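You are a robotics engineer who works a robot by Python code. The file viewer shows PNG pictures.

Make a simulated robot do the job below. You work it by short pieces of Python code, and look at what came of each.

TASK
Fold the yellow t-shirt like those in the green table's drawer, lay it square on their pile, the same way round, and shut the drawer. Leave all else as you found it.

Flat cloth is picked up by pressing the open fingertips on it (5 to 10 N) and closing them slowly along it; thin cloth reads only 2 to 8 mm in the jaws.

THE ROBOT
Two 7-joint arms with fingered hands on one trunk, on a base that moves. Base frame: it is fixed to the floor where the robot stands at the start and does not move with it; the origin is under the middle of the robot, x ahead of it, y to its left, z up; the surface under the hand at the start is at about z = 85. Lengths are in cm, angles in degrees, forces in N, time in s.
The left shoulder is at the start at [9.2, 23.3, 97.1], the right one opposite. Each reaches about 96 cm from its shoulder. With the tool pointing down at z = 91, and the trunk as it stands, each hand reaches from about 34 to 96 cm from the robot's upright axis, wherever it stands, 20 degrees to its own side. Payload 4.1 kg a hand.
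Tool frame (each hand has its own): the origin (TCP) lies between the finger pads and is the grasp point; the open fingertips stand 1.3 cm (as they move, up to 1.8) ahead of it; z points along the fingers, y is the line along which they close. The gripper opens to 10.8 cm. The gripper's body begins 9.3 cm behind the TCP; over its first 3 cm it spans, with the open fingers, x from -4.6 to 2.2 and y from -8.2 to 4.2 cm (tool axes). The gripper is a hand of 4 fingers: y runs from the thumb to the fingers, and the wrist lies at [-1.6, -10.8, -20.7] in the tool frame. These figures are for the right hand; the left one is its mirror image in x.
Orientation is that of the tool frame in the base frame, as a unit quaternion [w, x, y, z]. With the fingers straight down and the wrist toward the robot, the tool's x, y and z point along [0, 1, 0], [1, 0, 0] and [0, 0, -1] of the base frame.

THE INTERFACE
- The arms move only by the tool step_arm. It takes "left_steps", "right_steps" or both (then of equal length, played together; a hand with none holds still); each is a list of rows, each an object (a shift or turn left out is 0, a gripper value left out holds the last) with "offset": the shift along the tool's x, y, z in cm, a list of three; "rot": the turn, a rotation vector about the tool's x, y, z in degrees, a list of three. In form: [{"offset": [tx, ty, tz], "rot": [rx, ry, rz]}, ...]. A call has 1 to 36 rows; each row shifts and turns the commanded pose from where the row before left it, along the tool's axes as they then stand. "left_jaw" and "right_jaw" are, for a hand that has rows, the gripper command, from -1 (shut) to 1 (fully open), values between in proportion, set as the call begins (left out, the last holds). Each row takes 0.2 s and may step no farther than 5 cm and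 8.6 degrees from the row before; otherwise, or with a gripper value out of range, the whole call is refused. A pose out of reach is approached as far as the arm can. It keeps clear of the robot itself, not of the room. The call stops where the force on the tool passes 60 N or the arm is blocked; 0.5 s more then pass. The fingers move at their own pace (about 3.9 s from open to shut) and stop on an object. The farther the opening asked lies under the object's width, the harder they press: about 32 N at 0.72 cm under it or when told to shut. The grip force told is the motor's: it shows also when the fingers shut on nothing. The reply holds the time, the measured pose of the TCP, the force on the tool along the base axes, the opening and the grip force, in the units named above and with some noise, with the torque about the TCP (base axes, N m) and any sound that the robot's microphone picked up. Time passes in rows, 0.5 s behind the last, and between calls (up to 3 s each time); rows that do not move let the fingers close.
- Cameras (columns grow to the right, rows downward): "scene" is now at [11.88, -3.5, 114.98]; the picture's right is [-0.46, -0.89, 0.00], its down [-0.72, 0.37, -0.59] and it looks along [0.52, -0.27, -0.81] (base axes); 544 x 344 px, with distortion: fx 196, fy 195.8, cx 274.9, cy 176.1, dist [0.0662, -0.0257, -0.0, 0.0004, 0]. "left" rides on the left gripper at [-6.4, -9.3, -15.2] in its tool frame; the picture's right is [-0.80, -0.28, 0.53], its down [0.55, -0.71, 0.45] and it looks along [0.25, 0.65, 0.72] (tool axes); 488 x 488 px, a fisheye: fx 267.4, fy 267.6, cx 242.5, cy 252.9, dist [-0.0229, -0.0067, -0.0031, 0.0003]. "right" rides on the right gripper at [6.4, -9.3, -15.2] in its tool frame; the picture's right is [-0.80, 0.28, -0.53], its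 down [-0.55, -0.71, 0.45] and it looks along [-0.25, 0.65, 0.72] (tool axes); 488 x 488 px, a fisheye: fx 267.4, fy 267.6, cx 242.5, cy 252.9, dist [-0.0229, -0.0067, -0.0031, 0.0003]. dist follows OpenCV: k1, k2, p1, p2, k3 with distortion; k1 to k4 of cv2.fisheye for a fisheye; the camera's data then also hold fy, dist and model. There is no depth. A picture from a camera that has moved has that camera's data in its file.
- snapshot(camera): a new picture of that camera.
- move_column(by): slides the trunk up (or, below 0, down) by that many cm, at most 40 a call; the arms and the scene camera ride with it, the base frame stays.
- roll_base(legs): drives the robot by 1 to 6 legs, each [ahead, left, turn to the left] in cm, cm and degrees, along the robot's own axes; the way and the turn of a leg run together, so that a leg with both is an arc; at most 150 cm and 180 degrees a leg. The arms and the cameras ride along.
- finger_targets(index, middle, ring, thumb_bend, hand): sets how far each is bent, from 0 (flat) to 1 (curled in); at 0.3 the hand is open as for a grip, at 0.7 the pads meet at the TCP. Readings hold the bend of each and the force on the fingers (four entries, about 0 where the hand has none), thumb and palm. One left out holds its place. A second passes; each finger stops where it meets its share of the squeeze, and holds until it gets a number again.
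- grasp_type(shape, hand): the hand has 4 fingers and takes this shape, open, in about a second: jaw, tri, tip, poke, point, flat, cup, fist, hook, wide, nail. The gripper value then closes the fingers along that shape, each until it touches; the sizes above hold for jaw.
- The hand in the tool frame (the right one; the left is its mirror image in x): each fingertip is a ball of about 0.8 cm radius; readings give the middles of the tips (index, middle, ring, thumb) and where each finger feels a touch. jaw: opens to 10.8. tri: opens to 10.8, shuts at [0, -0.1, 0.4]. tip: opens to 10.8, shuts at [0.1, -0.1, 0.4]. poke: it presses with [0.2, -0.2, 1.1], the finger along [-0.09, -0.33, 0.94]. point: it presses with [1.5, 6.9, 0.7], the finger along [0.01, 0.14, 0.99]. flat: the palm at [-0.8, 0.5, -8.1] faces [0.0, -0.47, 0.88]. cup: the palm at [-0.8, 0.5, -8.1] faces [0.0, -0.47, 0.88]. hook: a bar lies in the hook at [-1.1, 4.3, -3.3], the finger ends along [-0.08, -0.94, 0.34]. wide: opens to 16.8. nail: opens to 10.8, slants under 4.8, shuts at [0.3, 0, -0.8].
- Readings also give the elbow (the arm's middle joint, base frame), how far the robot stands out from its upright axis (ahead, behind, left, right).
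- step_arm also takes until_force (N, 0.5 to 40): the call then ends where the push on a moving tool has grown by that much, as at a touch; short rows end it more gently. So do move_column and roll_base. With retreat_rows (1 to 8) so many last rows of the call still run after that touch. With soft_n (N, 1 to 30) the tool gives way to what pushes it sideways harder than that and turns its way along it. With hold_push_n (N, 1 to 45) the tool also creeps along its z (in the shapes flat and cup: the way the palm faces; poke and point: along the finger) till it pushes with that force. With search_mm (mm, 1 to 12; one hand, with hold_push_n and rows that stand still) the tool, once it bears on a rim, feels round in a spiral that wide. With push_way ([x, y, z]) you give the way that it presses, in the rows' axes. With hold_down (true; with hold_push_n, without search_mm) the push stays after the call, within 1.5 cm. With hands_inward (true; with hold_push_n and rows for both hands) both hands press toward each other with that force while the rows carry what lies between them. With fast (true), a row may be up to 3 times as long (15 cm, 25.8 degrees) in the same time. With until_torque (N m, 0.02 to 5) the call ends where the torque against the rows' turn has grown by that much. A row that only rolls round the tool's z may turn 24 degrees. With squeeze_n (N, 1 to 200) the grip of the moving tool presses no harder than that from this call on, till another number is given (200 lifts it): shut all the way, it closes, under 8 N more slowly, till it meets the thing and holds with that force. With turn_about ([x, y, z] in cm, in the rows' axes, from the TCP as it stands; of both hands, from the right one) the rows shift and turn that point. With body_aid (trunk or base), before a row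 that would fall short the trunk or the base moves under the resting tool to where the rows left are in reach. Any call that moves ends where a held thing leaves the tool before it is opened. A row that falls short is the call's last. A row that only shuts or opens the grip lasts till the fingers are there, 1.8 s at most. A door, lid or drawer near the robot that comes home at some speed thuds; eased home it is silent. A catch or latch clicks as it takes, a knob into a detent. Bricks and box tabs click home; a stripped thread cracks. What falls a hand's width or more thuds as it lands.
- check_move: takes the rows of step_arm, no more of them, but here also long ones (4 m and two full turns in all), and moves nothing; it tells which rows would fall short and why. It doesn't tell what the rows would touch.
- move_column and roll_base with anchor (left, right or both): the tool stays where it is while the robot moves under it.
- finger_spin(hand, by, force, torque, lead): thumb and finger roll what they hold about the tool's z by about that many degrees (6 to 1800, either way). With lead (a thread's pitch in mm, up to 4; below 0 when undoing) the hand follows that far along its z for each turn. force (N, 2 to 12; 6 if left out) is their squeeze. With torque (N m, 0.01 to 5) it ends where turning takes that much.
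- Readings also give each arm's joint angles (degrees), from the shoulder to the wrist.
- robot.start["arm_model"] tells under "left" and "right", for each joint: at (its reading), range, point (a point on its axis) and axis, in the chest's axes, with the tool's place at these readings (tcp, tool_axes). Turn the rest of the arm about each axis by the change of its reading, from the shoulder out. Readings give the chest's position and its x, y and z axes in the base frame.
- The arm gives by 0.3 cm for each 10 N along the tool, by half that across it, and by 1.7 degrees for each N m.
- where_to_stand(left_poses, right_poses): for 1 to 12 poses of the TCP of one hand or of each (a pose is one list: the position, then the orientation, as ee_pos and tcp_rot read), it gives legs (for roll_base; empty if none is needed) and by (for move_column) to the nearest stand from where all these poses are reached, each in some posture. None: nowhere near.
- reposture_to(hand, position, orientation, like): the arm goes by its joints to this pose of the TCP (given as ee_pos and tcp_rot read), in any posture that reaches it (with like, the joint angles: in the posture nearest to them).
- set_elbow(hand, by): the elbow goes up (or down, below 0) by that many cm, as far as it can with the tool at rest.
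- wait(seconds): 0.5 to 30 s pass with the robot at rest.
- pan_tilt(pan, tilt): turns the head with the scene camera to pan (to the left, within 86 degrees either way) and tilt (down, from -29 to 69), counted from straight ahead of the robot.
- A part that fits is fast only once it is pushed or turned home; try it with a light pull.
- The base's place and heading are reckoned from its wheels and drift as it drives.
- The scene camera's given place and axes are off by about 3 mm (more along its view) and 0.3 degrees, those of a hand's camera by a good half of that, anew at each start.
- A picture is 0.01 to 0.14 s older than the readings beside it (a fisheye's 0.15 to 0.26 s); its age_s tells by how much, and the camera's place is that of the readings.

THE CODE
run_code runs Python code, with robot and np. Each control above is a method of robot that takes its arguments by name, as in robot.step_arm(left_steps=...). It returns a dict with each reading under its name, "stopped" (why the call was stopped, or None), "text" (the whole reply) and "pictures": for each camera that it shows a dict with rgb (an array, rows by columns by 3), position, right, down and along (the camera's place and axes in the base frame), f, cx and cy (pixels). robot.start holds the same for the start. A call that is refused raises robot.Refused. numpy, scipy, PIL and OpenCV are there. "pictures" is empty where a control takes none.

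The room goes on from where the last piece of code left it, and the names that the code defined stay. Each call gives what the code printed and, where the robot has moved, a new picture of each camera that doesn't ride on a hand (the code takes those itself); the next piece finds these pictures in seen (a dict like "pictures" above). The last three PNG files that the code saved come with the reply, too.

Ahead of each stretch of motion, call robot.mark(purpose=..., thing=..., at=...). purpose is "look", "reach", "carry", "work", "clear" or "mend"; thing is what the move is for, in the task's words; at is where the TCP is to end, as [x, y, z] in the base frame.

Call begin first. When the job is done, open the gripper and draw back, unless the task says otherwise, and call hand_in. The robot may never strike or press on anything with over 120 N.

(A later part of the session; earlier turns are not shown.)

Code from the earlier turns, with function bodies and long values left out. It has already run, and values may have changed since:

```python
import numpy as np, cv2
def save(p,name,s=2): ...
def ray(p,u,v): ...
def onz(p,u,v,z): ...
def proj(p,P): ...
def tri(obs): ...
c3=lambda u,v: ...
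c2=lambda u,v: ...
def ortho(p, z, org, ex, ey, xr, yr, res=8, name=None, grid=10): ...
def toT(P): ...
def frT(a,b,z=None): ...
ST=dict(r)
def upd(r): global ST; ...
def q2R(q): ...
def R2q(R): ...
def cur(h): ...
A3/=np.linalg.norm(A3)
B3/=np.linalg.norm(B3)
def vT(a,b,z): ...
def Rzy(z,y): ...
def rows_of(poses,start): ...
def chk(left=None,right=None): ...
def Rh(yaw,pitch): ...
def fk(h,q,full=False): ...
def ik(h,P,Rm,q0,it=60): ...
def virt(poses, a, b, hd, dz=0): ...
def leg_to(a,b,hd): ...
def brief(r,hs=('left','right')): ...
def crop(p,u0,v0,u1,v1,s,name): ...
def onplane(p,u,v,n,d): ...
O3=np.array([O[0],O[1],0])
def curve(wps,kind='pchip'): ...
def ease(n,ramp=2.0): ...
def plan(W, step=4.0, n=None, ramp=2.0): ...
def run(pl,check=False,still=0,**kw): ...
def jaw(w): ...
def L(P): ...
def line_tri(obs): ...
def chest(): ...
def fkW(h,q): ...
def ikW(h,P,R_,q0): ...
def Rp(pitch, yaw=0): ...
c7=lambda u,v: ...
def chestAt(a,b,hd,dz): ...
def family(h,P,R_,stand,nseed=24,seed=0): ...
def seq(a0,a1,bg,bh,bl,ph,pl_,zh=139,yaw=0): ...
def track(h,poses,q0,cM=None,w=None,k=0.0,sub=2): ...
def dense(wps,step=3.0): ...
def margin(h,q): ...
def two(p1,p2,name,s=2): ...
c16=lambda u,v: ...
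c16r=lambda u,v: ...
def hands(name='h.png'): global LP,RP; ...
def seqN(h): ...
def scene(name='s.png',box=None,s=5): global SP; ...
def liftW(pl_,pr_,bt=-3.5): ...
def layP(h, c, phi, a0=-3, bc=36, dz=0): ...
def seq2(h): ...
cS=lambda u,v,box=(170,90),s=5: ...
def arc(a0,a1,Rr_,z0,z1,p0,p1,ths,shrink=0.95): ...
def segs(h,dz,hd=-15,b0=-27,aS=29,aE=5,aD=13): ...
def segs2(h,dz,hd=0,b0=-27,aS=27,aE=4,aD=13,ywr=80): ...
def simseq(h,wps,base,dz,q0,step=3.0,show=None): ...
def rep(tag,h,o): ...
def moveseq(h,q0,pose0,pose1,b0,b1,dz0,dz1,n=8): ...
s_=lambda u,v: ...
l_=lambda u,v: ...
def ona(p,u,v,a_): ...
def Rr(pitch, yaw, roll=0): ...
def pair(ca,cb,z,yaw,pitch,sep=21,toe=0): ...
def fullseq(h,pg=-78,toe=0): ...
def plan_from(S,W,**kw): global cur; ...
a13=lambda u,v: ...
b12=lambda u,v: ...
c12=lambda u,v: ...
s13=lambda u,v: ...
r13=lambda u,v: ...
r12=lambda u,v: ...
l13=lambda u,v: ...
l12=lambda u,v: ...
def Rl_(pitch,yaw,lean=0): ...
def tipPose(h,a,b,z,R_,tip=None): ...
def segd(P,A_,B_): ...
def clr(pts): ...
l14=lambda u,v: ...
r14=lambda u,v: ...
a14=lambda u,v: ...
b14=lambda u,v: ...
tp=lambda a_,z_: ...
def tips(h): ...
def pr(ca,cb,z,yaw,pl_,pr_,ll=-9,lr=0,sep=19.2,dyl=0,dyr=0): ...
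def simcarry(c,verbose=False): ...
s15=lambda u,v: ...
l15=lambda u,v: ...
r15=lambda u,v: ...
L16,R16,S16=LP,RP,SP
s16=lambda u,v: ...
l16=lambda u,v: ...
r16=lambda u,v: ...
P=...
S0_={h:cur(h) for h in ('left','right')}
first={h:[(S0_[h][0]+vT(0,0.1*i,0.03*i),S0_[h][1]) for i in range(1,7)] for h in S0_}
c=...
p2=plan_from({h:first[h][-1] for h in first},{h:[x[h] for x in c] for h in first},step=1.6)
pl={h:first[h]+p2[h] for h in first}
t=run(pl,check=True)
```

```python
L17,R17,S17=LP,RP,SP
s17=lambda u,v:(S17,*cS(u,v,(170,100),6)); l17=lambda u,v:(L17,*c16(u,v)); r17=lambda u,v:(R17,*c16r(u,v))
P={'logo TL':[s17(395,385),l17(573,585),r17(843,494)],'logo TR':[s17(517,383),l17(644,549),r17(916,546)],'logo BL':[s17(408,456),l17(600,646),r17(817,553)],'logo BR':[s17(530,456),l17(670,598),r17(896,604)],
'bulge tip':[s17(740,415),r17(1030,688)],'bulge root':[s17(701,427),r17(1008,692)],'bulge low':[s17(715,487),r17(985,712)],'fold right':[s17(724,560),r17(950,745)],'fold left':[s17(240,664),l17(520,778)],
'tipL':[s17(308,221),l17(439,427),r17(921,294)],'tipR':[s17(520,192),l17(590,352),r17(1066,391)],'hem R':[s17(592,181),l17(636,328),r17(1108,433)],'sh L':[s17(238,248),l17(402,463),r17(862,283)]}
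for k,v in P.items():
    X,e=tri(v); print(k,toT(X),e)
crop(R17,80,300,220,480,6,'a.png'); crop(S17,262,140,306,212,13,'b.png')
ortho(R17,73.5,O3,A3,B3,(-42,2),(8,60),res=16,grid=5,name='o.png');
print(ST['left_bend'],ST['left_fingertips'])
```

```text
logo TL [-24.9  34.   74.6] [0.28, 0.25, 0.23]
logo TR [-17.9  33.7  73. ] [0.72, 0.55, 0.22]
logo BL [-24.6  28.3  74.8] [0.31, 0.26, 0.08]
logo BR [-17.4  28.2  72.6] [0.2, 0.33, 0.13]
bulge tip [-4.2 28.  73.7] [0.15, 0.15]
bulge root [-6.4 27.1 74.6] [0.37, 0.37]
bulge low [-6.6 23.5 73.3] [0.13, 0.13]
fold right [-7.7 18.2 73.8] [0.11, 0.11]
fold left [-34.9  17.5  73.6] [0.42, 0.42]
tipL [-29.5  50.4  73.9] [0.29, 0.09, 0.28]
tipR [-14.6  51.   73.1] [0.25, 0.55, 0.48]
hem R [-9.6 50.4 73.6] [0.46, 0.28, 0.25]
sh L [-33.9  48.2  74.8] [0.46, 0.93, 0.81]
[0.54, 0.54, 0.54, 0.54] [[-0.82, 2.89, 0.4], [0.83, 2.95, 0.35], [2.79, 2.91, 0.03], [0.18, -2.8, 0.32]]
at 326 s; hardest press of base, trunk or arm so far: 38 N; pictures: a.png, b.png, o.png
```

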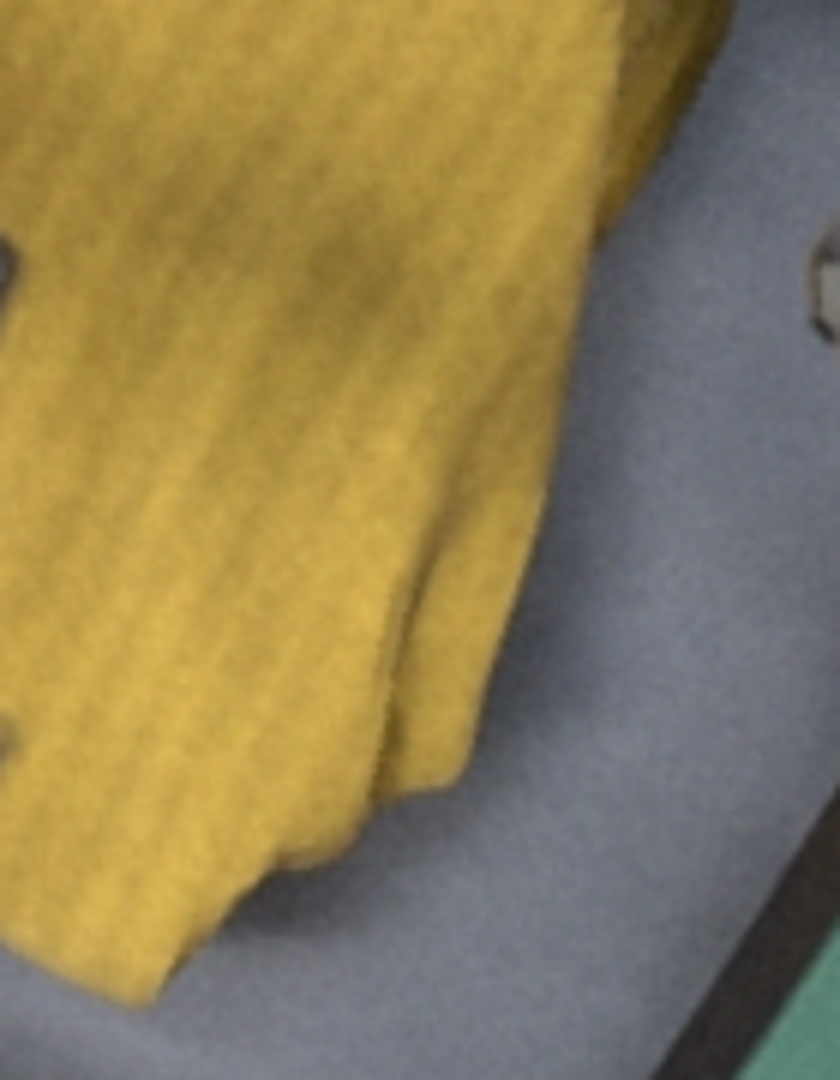

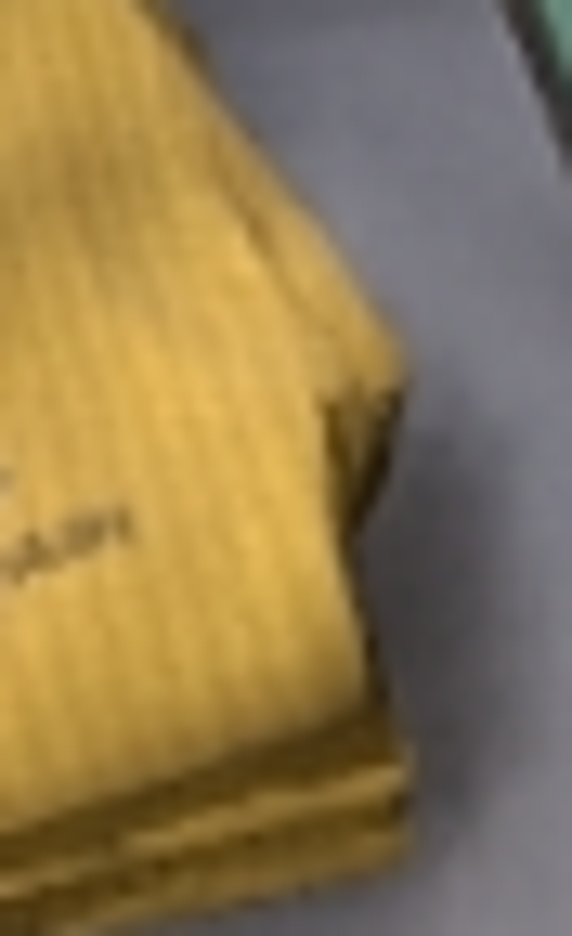

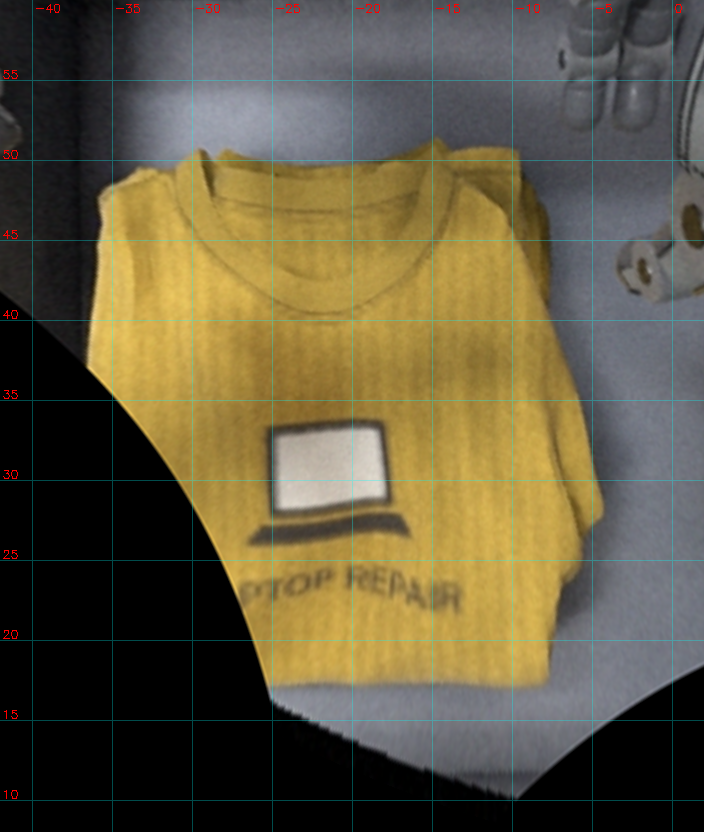

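```python
for h,yw in (('right',-80),('right',-60),('left',-88)):
    Rt=Rl_(-6,yw,0)
    w=[cur(h),(frT(-12,34,86),Rl_(-10,yw*0.6,0)),(frT(-11,29.5,79),Rt),(frT(-9,29.5,72.8),Rt)]
    ps=dense(w,3.0); o=track(h,ps,ST[h+'_joint angles'],k=0.1)
    print(h,yw,round(max(x[1] for x in o),2),min(margin(h,x[0]) for x in o),round(min(clr(x[2]) for x in o),1),np.round(o[-1][0]),'elb',toT(o[-1][2][3]),'wr',toT(o[-1][2][5]))
for nm,R_ in (('Rh',Rh(8,15)),('Rh25',Rh(15,30)),('p55',Rl_(55,-80,0))):
  for dz_ in (17.1,5):
    w=[(frT(-50,34.3,73),R_),(frT(-45,34.3,72.8),R_),(frT(-3.6,34.3,72.8),R_)]
    ps=dense([(frT(-50,34,90),Rl_(20,-70,0))]+w,3.0); o=track('left',ps,[60,45,-90,100,60,-10,0],cM=chestAt(-21.3,-26.4,0.2,dz_),k=0.1)
    print(nm,dz_,round(max(x[1] for x in o[5:]),2),min(margin('left',x[0]) for x in o[5:]),np.round(o[-15][0]),toT(o[-15][2][3]),np.round(o[-1][0]),toT(o[-1][2][3]),toT(o[-1][2][5]))
```

```text
right -80 0.35 (1, 7) 24.9 [  71.   36.  -91.  111.   67. -104.  171.] elb [ 14.6  18.7 104.9] wr [-17.2  26.4  94.5]
right -60 0.0 (12, 7) 22.8 [ 73.  39. -97. 117.  57. -97. 159.] elb [ 16.1  18.6 106.5] wr [-15.6  23.8  94.5]
left -88 0.0 (31, 6) 16.3 [ 67.  23. -79.  95.  71. -52.  -3.] elb [-49.4  18.8  99.8] wr [-17.6  30.8  94.5]
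Rh 17.1 0.05 (1, 6) [ 42.  38. -95.  36.  35. 101.  38.] [-63.3   6.8  89.6] [ 44.   7. -79.  42.  24.  64.  28.] [-43.2   8.6  84.8] [-26.4  32.7  67.7]
Rh 5 0.0 (23, 6) [ 48.  58. -91.  71.  34.  84.  36.] [-72.6   5.5  87.6] [ 48.  20. -75.  74.  30.  42.  25.] [-51.5  11.4  76.5] [-26.4  32.7  67.7]
Rh25 17.1 0.0 (29, 3) [  47.   54. -100.   68.   36.   73.   27.] [-71.4   5.6  97.5] [ 44.  18. -78.  71.  32.  31.  17.] [-50.9   9.4  86.2] [-26.6  29.8  73.8]
Rh25 5 0.0 (29, 3) [ 56.  68. -99.  88.  38.  64.  30.] [-75.9   4.1  94.6] [ 48.  26. -71.  92.  42.  13.  11.] [-55.1  11.4  77.8] [-26.6  29.8  73.8]
p55 17.1 0.0 (28, 3) [  51.   54. -104.   65.   33.   74.   31.] [-70.9   7.1  99.1] [ 49.  19. -82.  69.  27.  31.  27.] [-50.8  11.5  88.5] [-26.7  31.9  75.8]
p55 5 0.0 (28, 3) [  61.   68. -104.   84.   33.   66.   35.] [-75.2   5.5  96.1] [ 55.  28. -77.  89.  34.  16.  26.] [-55.2  14.   81.6] [-26.7  31.9  75.8]
at 326 s; hardest press of base, trunk or arm so far: 38 N; pictures: none, as the robot has not moved
```

```python
robot.mark(purpose='mend',thing='flap of the yellow t-shirt that stands out',at=L(frT(-8.5,29.5,73)))
r=upd(robot.finger_targets(index=0.4,middle=0.4,ring=0.4,thumb_bend=0.0,hand='left')); brief(r)
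print(r['left_bend'],r['left_fingertips'])
hands('h.png')
```

```text
t 327.0 stopped None
left T [-31.1  44.6  90. ] F [0.4, -0.9, 0.9] w 11.71 g 0.1 ff [0.0, 0.0, 0.1, 0.0, 0.0, 0.0] q [71.6, 41.7, -60.1, 93.6, 68.7, -83.7, 69.0] elb [-60.3  17.6 108.1]
right T [-9.1 45.4 90.1] F [0.8, -0.8, -2.5] w 4.35 g 0.0 ff [0.1, 0.0, 0.1, 0.0, 0.0, 0.0] q [91.9, 46.0, -90.8, 91.5, 83.9, -67.0, 65.0] elb [ 16.8  18.4 120. ]
base T [-21.3 -26.4] 0.2 chest z 112.13 {}
[0.4, 0.4, 0.4, 0.0] [[-0.77, 4.75, 0.41], [0.89, 4.85, 0.36], [2.73, 4.77, 0.16], [0.99, -8.2, -0.88]]
at 327 s; hardest press of base, trunk or arm so far: 38 N; pictures: scene, h.png
```

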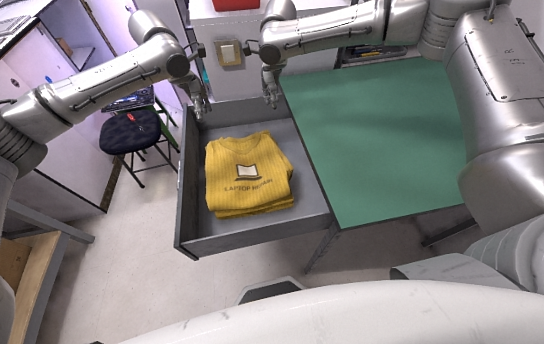

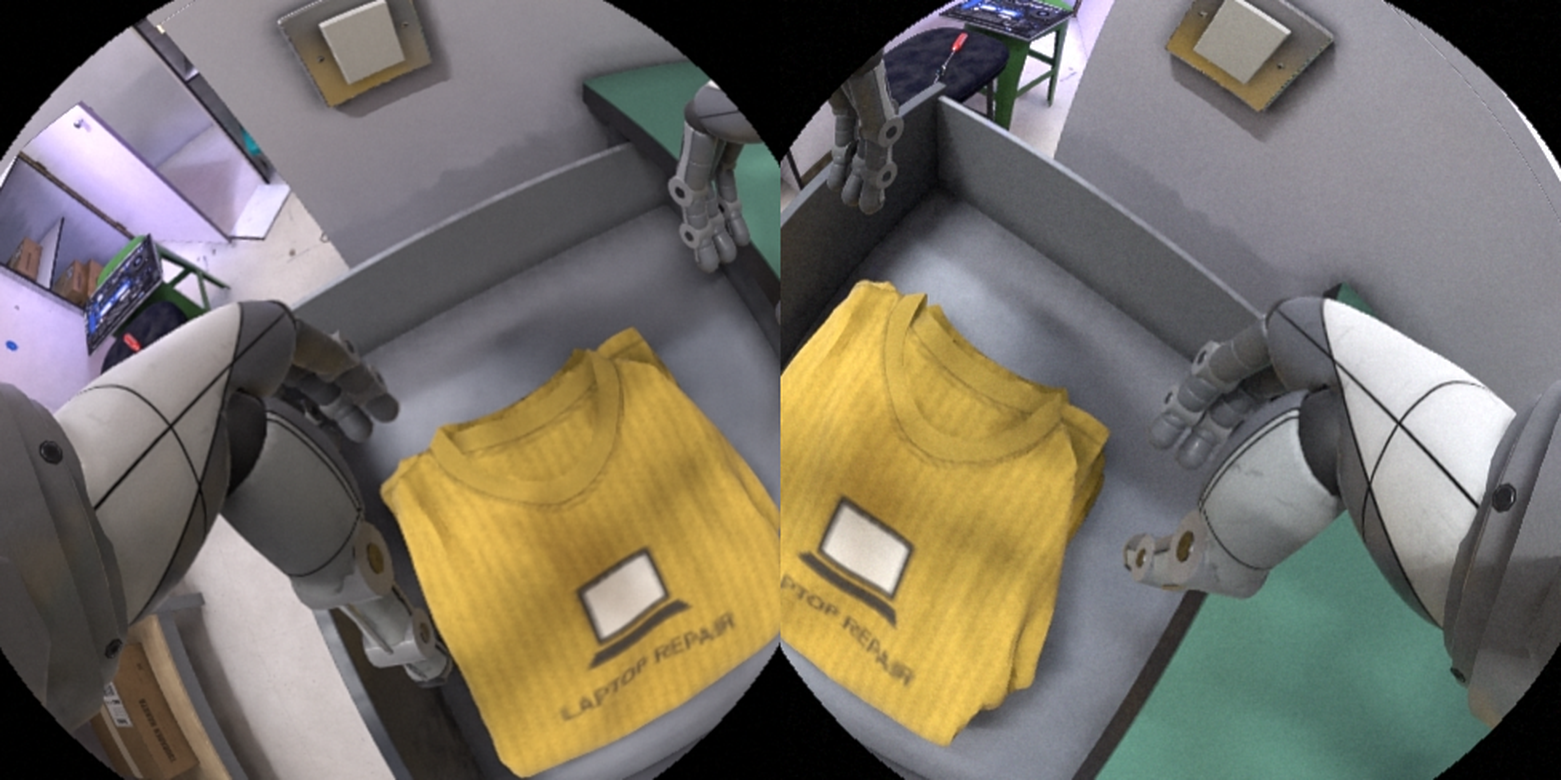

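```python
def rake(a_,z_,pitch,b_=28.6,yaw=-88):
    R_=Rl_(pitch,yaw,0); return tipPose('left',a_,b_,z_,R_,tip=[0.9,4.8,0.4])
W={'left':[(frT(-22,37,88.5),Rl_(-8,-40,-3)),rake(-6.5,82,2,29),rake(-4.6,77.3,1)],
   'right':[(frT(-3,45.5,96),Rl_(-22,2,0)),(frT(3,44,101),Rl_(-22,2,0)),(frT(5,43,102),Rl_(-22,2,0))]}
pl=plan(W,step=3.0)
w2=[rake(-3.3,74.8,-1),rake(-2.8,72.7,-5)]
p2=plan_from({'left':pl['left'][-1]},{'left':w2},step=1.0)
t=run({'left':pl['left']+p2['left'],'right':pl['right']+[pl['right'][-1]]*len(p2['left'])},check=True); print(len(pl['left']),t.split('\n')[0])
if t.startswith('every'):
    robot.mark(purpose='mend',thing='flap of the yellow t-shirt that stands out',at=L(w2[-1][0]))
    r=run(pl); brief(r)
    r=run(plan({'left':w2},step=1.0),until_force=8); brief(r,('left',)); print(r['left_fingertips'])
    hands('h.png'); scene(box=(200,110,330,240),s=7)
```

```text
20 every row is in reach
t 332.2 stopped None
left T [-9.3 28.6 77.7] F [0.9, -1.6, 0.6] w 11.74 g 0.0 ff [0.1, 0.0, 0.1, 0.1, 0.1, 0.0] q [63.8, 27.2, -71.3, 103.9, 69.6, -52.9, -2.5] elb [-52.9  17.6  99.1]
right T [  5.   42.8 102.1] F [-0.3, -1.0, -1.2] w 4.35 g 0.1 ff [0.1, 0.0, 0.1, 0.0, 0.0, 0.0] q [98.2, 64.5, -87.1, 95.8, 95.7, -74.8, 49.7] elb [ 25.7  11.3 126.1]
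base T [-21.3 -26.4] 0.2 chest z 112.04 {}
t 334.6 stopped None
left T [-7.6 28.6 73.6] F [-0.8, 1.1, 0.6] w 11.74 g 0.1 ff [0.1, 0.1, 0.1, 0.1, 0.1, 0.0] q [65.4, 21.4, -75.9, 96.8, 68.2, -54.7, -1.8] elb [-49.   18.1  98.6]
base T [-21.3 -26.4] 0.2 chest z 112.1 {}
[[-0.77, 4.75, 0.41], [0.89, 4.85, 0.36], [2.73, 4.77, 0.16], [1.03, -8.32, -0.84]]
at 335 s; hardest press of base, trunk or arm so far: 38 N; pictures: scene, h.png, s.png
```

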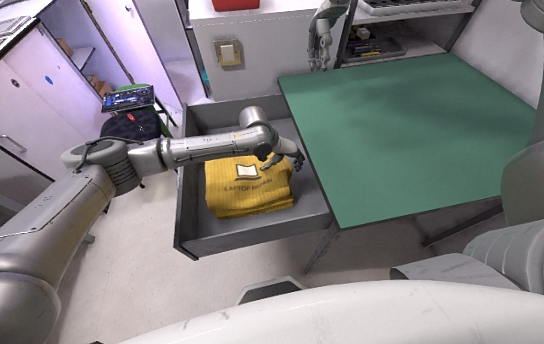

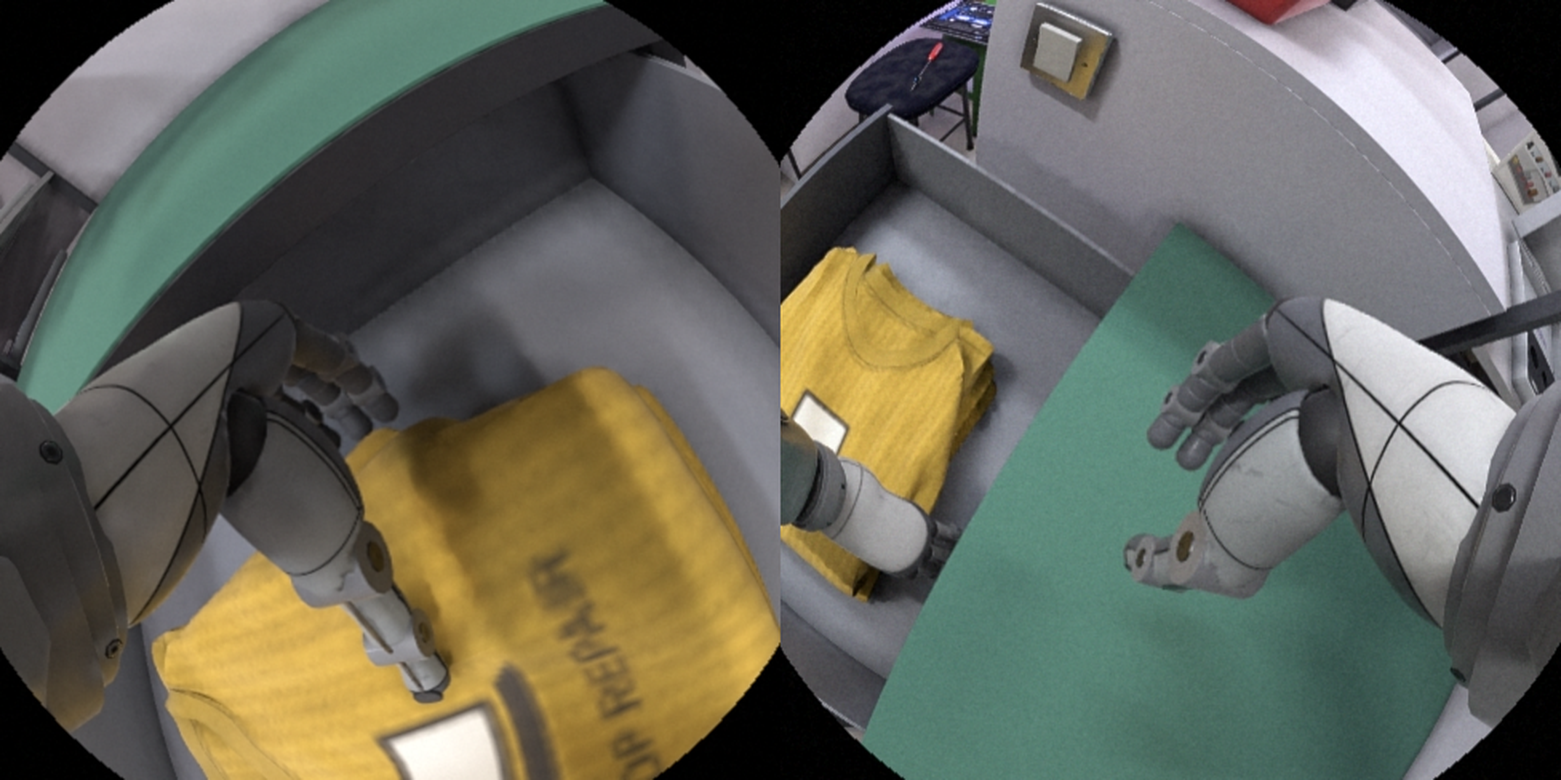

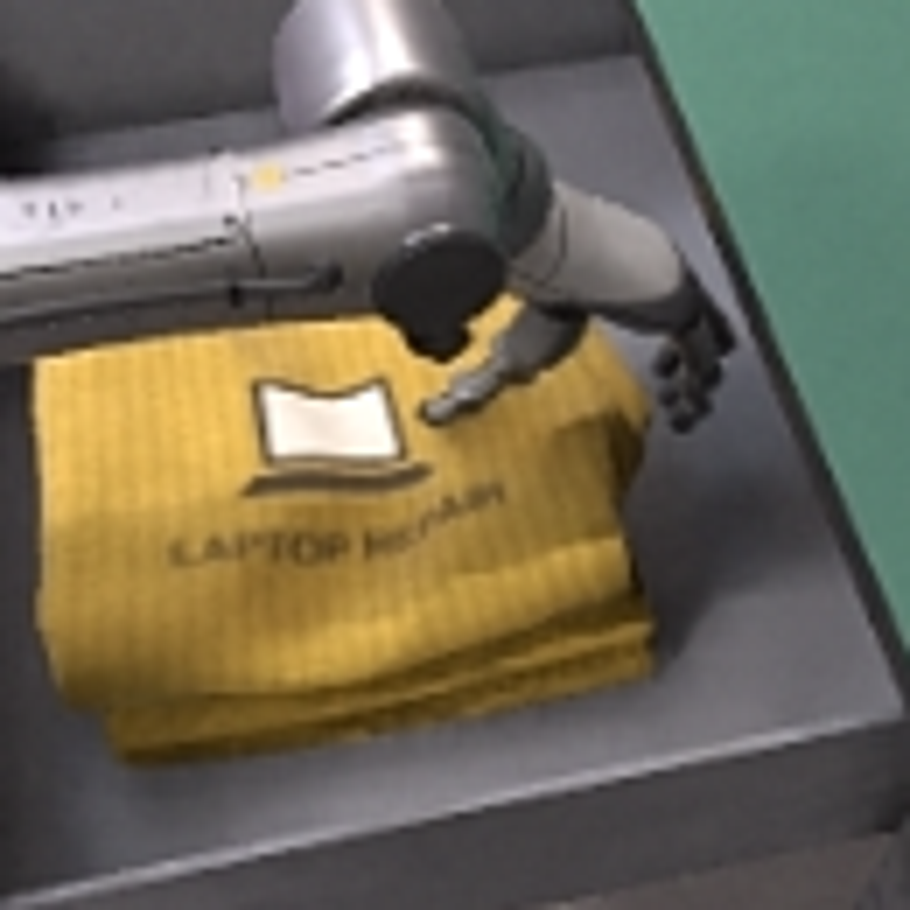

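```python
w=[rake(-5.5,72.5,-10,28.8),rake(-9.0,72.6,-17,29.0)]
pl=plan({'left':w},step=0.7)
t=run(pl,check=True); print(len(pl['left']),t.split('\n')[0])
robot.mark(purpose='mend',thing='flap of the yellow t-shirt that stands out',at=L(w[-1][0]))
r=run(pl,until_force=8); brief(r,('left',))
hands('h.png'); scene(box=(200,110,330,240),s=7)
```

```text
11 every row is in reach
t 337.7 stopped None
left T [-13.3  29.   74.4] F [-1.2, -4.2, 2.1] w 11.78 g 0.2 ff [0.1, 0.0, 0.0, 0.0, 0.0, 0.0] q [69.4, 24.7, -78.1, 99.3, 71.3, -64.0, -0.6] elb [-50.3  19.1 101.8]
base T [-21.3 -26.4] 0.2 chest z 112.1 {}
at 341 s; hardest press of base, trunk or arm so far: 38 N; pictures: scene, h.png, s.png
```

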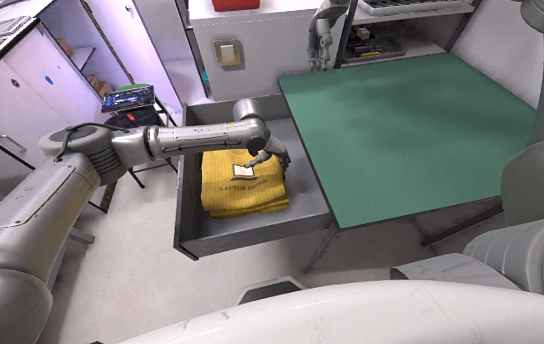

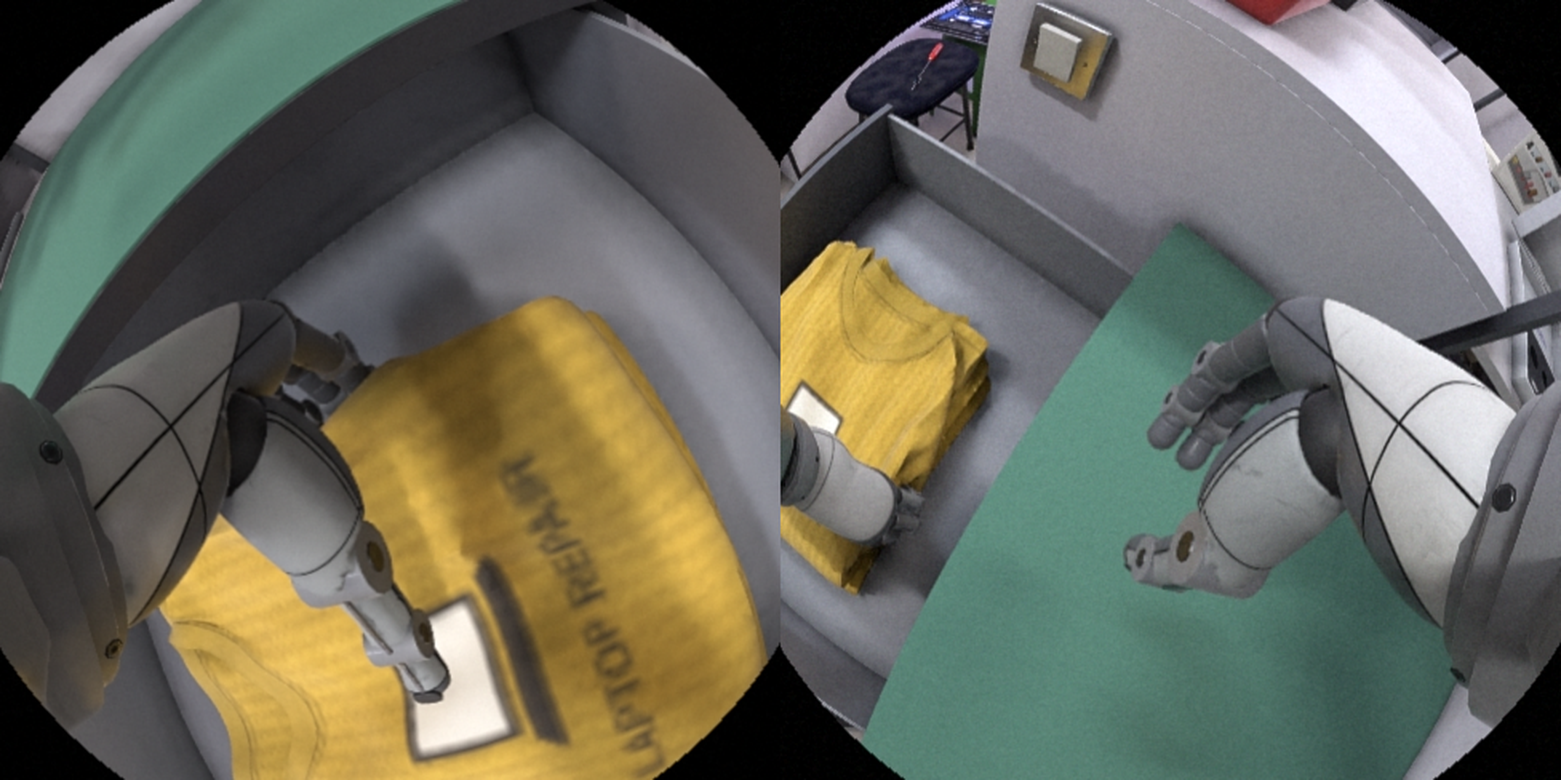

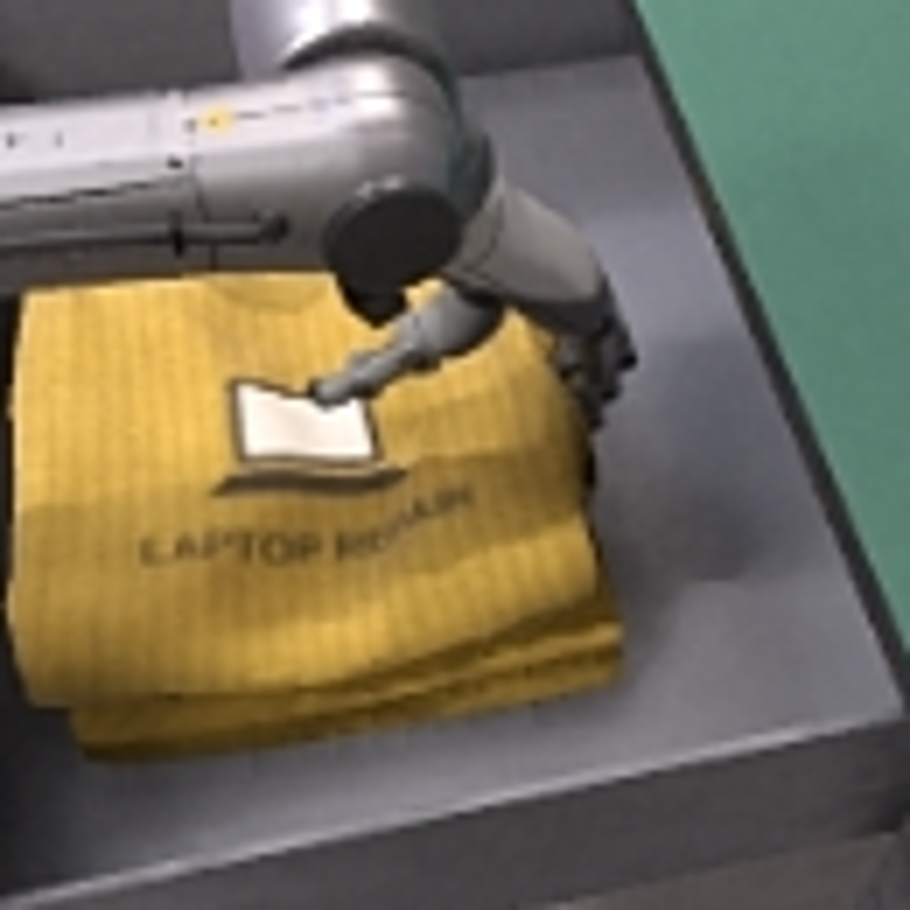

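```python
w=[rake(-7.0,73.2,-15,29.0),rake(-6.3,77.5,-10,29.0),rake(-9,85,0,29.5),(frT(-24,31,93),Rl_(10,-85,0))]
pl=plan({'left':w},step=2.2)
t=run(pl,check=True); print(len(pl['left']),t.split('\n')[0])
robot.mark(purpose='clear',thing='folded yellow t-shirt',at=L(w[-1][0]))
r=run(pl); brief(r,('left',))
hands('h.png'); scene(box=(170,100,330,260),s=6)
ortho(SP,72,O3,A3,B3,(-42,2),(8,60),res=16,grid=5,name='o.png');
```

```text
15 every row is in reach
t 344.4 stopped None
left T [-24.1  31.   93. ] F [-1.2, -1.4, 1.3] w 11.78 g 0.0 ff [0.1, 0.0, 0.0, 0.0, 0.0, 0.1] q [64.0, 52.0, -53.7, 117.7, 93.0, -54.9, -12.2] elb [-67.4  13.1 107. ]
base T [-21.3 -26.4] 0.2 chest z 112.13 {}
at 344 s; hardest press of base, trunk or arm so far: 38 N; pictures: scene, h.png, s.png, o.png
```

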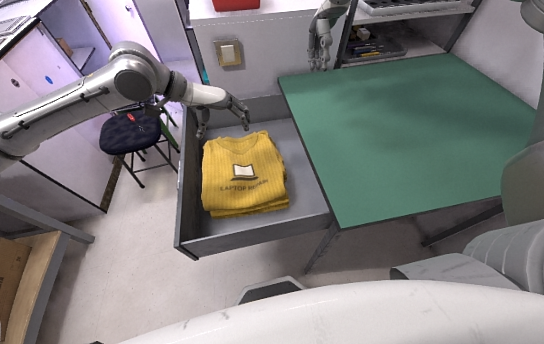

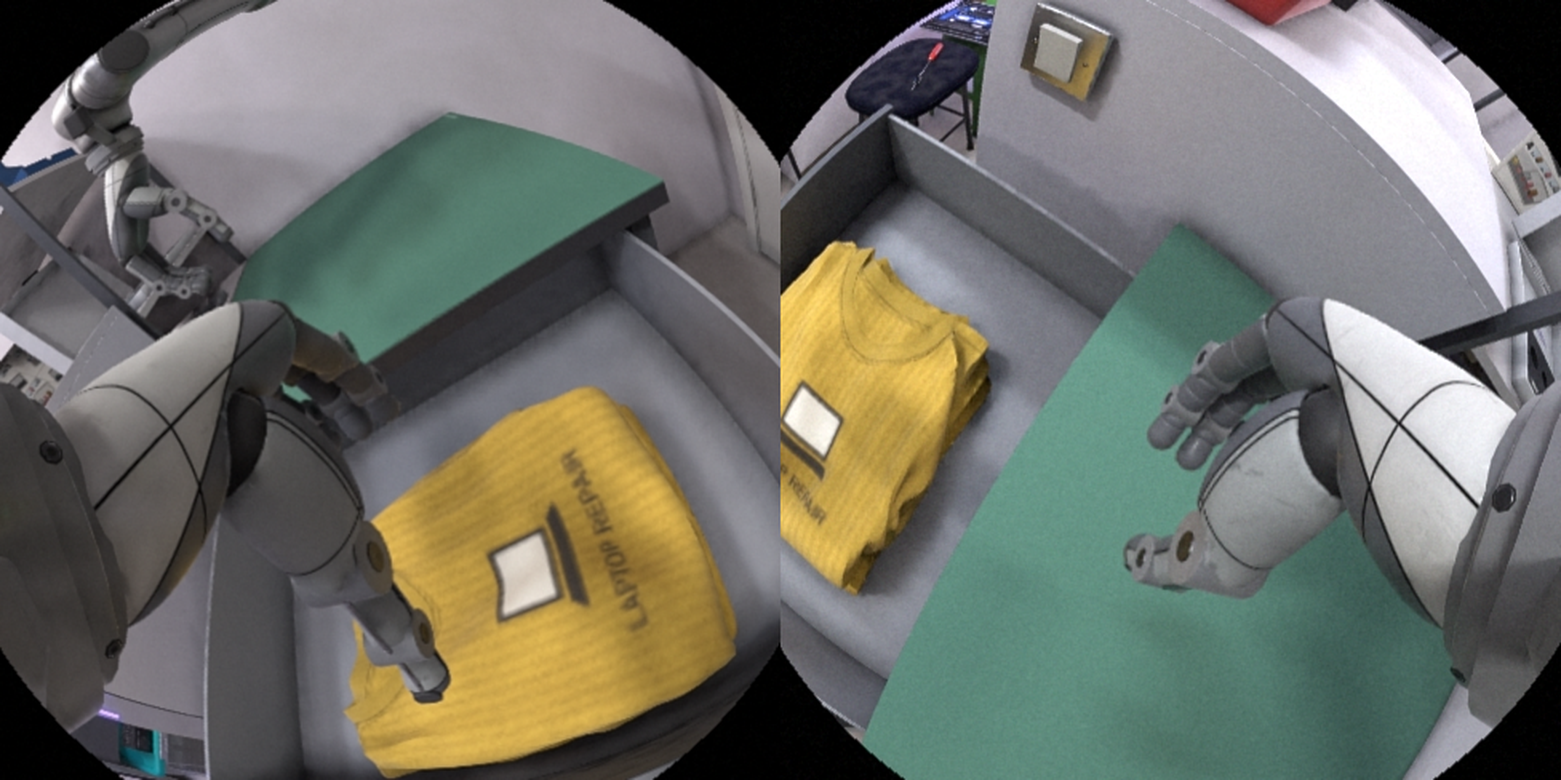

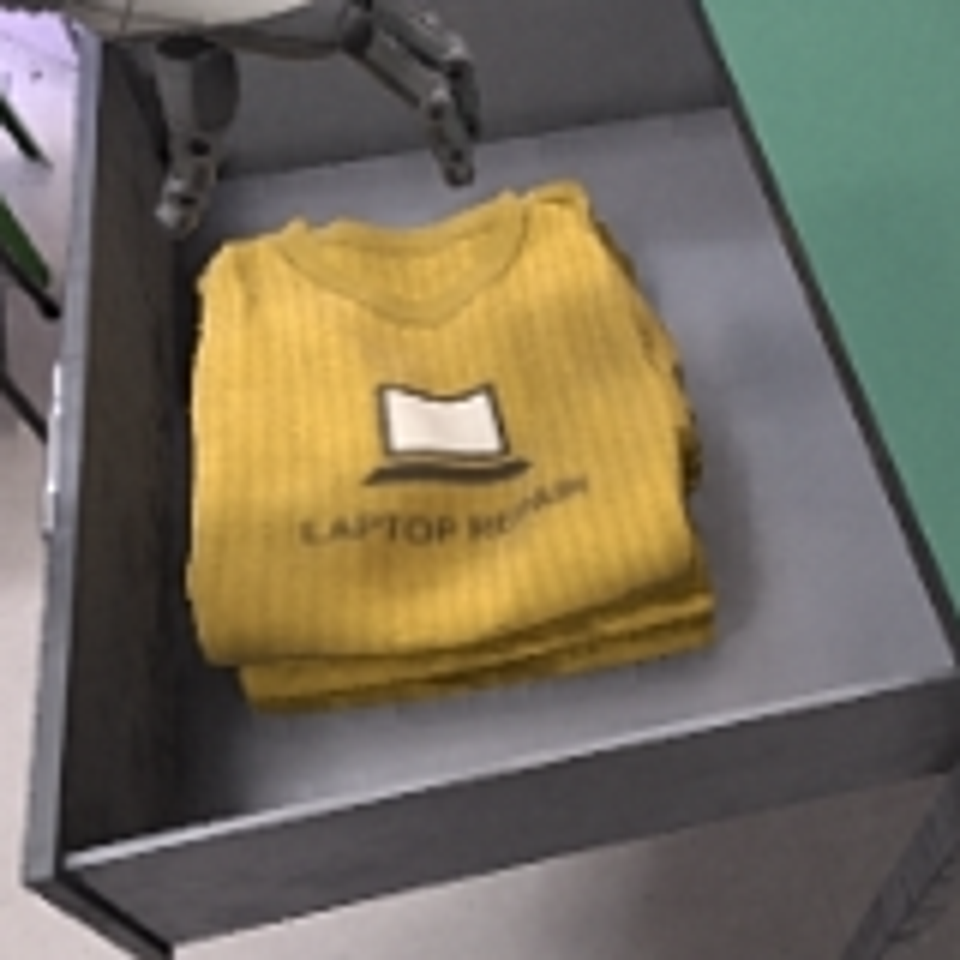

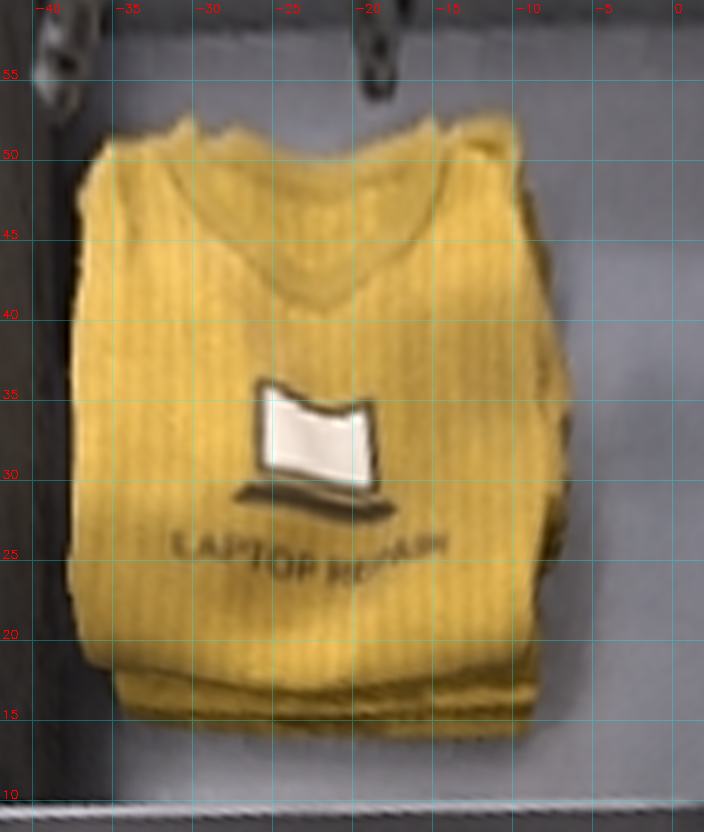

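```python
RPu=Rl_(62,-86,0)
w=[(frT(-38,32.5,92),Rl_(32,-85,0)),(frT(-46.5,33.5,87),Rl_(52,-86,0)),(frT(-48,34,79.5),RPu)]
pl=plan({'left':w},step=2.0)
full=pl['left']+[(frT(a_,34,78.3),RPu) for a_ in (-44,-30,-15,-1.5)]
t=run({'left':full},check=True); print(len(pl['left']),t.split('\n')[0])
o=track('left',dense([cur('left')]+w+[(frT(-2,34,78.3),RPu)],4.0),ST['left_joint angles'],k=0.1)
for q,e,pts in o[::3]+[o[-1]]: print(np.round(q),round(e,2),'elb',toT(pts[3]),'wr',toT(pts[5]))
if t.startswith('every'):
    robot.mark(purpose='reach',thing="front of the green table's drawer",at=L(frT(-44,34,78.3)))
    r=run(pl,left_jaw=-1); brief(r,('left',)); print(r['left_fingertips'])
    hands('h.png'); scene(box=(120,100,330,280),s=5)
```

```text
20 every row is in reach
[ 64.  52. -54. 117.  93. -55. -13.] 0.0 elb [-67.2  13.4 106.7] wr [-38.3  31.4 111.6]
[ 44.  62. -34. 110. 120. -53. -47.] 0.0 elb [-74.8   4.1 102.1] wr [-55.3  32.2 105.1]
[ 28.  53. -14.  88. 138. -72. -74.] 0.0 elb [-73.4  -0.5  93.3] wr [-67.9  33.3  93.3]
[ 26.  38.  -5.  67. 137. -88. -87.] 0.0 elb [-66.6   0.6  86.6] wr [-69.   34.   79.6]
[ 24.  28.  -7.  79. 127. -76. -82.] 0.0 elb [-61.3   0.1  82.6] wr [-57.1  34.   79.3]
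[ 25.  18. -12.  84. 118. -67. -79.] 0.0 elb [-54.7   1.   80.4] wr [-45.2  34.   79. ]
[ 28.   8. -18.  81. 109. -60. -79.] 0.0 elb [-47.3   2.6  80. ] wr [-33.3  34.   78.7]
[ 32.   0. -21.  75. 106. -55. -81.] 0.0 elb [-42.    4.   80.9] wr [-25.4  34.   78.5]
t 349.3 stopped None
left T [-48.   34.   79.5] F [-1.0, -0.2, 4.1] w 0.0 g 3.4 ff [0.0, 0.1, 0.0, 0.1, 0.0, 0.1] q [27.6, 42.2, -10.5, 63.2, 143.2, -89.0, -90.6] elb [-68.6   0.7  88.7]
base T [-21.3 -26.4] 0.2 chest z 112.02 {}
[[-0.91, 0.45, 0.38], [0.98, 0.2, 0.3], [2.72, 0.39, 0.14], [-0.11, -0.71, 0.21]]
at 349 s; hardest press of base, trunk or arm so far: 38 N; pictures: scene, h.png, s.png
```

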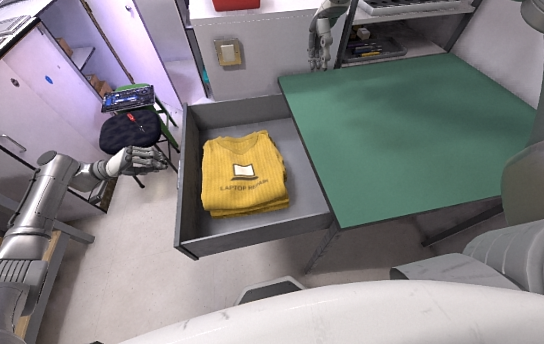

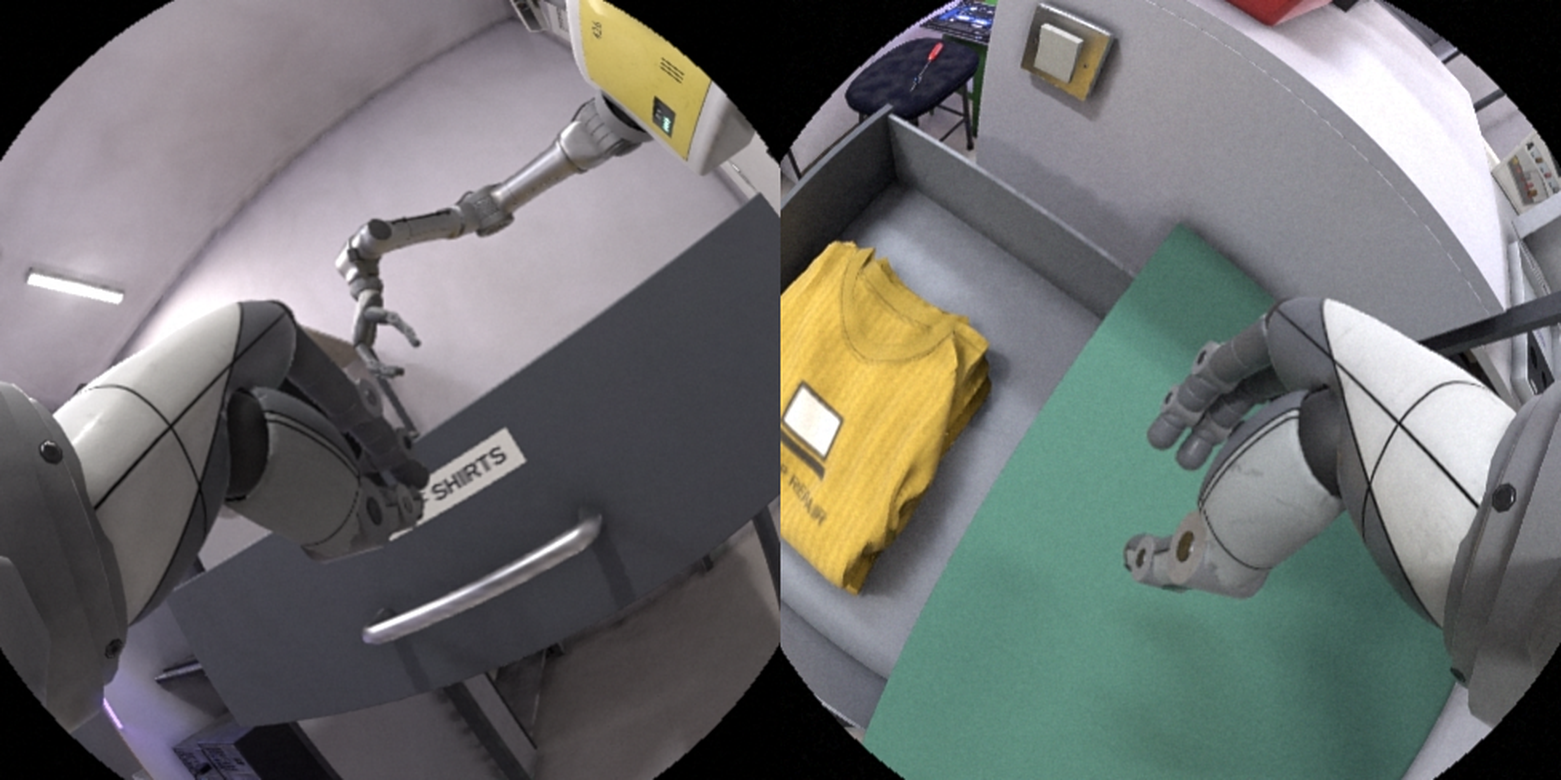

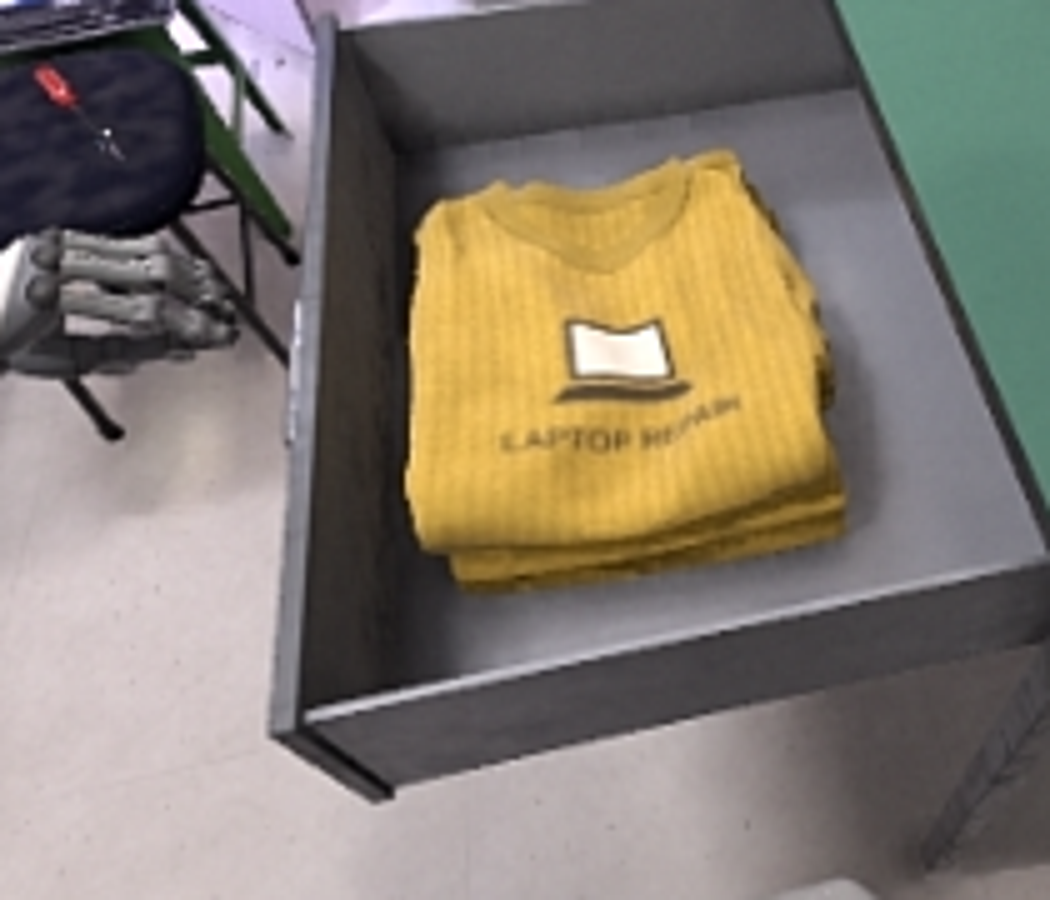

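```python
s18=lambda u,v:(SP,*cS(u,v,(120,100),5))
print([toT(onz(*s18(*uv),82)).tolist() for uv in ((272,735),(300,300),(318,15))])
aa=list(np.arange(-47.3,-41,0.9)); v=0.9
while aa[-1]<-14: v=min(2.3,v+0.4); aa.append(aa[-1]+v)
rem=-5.8-aa[-1]; ws=np.array([5,4.2,3.4,2.5,1.6,0.8]); aa+=list(aa[-1]+np.cumsum(ws/ws.sum()*rem))
zs=np.interp(aa,[-48,-45,0],[79.5,78.4,78.4])
pl={'left':[(frT(a_,34+0.003*(a_+44),z_),RPu) for a_,z_ in zip(aa,zs)]}
t=run(pl,check=True); print(len(aa),np.round(np.diff(aa),1),t.split('\n')[0])
if t.startswith('every'):
    robot.mark(purpose='work',thing="shut the green table's drawer",at=L(frT(-2.3,34,78.4)))
    r=run(pl); brief(r,('left',)); print(r['left_fingertips']); print(r['text'][-500:])
    hands('h.png'); scene(box=(220,70,380,270),s=5)
```

```text
[[-40.8, 4.9, 82.0], [-41.4, 33.0, 82.0], [-41.7, 63.6, 82.0]]
26 [0.9 0.9 0.9 0.9 0.9 0.9 1.3 1.7 2.1 2.3 2.3 2.3 2.3 2.3 2.3 2.3 2.3 2.3
 2.3 2.3 1.9 1.6 1.1 0.7 0.4] every row is in reach
t 355.0 stopped None
left T [-6.5 34.4 78.6] F [5.1, 18.2, 6.9] w 0.48 g 3.2 ff [14.9, 7.0, 0.2, 0.1, 0.1, 0.1] q [35.3, 13.6, -32.2, 77.4, 125.1, -47.6, -86.8] elb [-49.7   6.3  83. ]
base T [-21.3 -26.4] 0.2 chest z 112.03 {}
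[[-0.91, -0.26, 0.02], [1.03, -0.28, 0.15], [2.72, 0.39, 0.14], [0.0, -1.34, 0.16]]
nt angles: [98.1, 64.4, -87.1, 95.5, 95.7, -74.8, 49.6]
right_elbow: [38.2, -18.5, 126.1]
left joints allow a turn about the tool's z of: [130.0, -80.0]
trunk travel left (down, up): [-62.8, 31.2]
robot x, y, heading: [17.06, 37.9, -18.0]
stands out: [77.0, 29.0, 37.0, 55.0]
chest position: [17.81, 37.45, 112.03]
chest axes: [[0.9512, -0.3086, -0.0041], [0.3086, 0.9512, -0.0016], [0.0044, 0.0002, 1.0]]
head pan, tilt: [-11.9, 55.1]
hardest press of base, trunk or arm so far: 38 N
stops so far: 3
at 355 s; hardest press of base, trunk or arm so far: 38 N; pictures: scene, h.png, s.png
```

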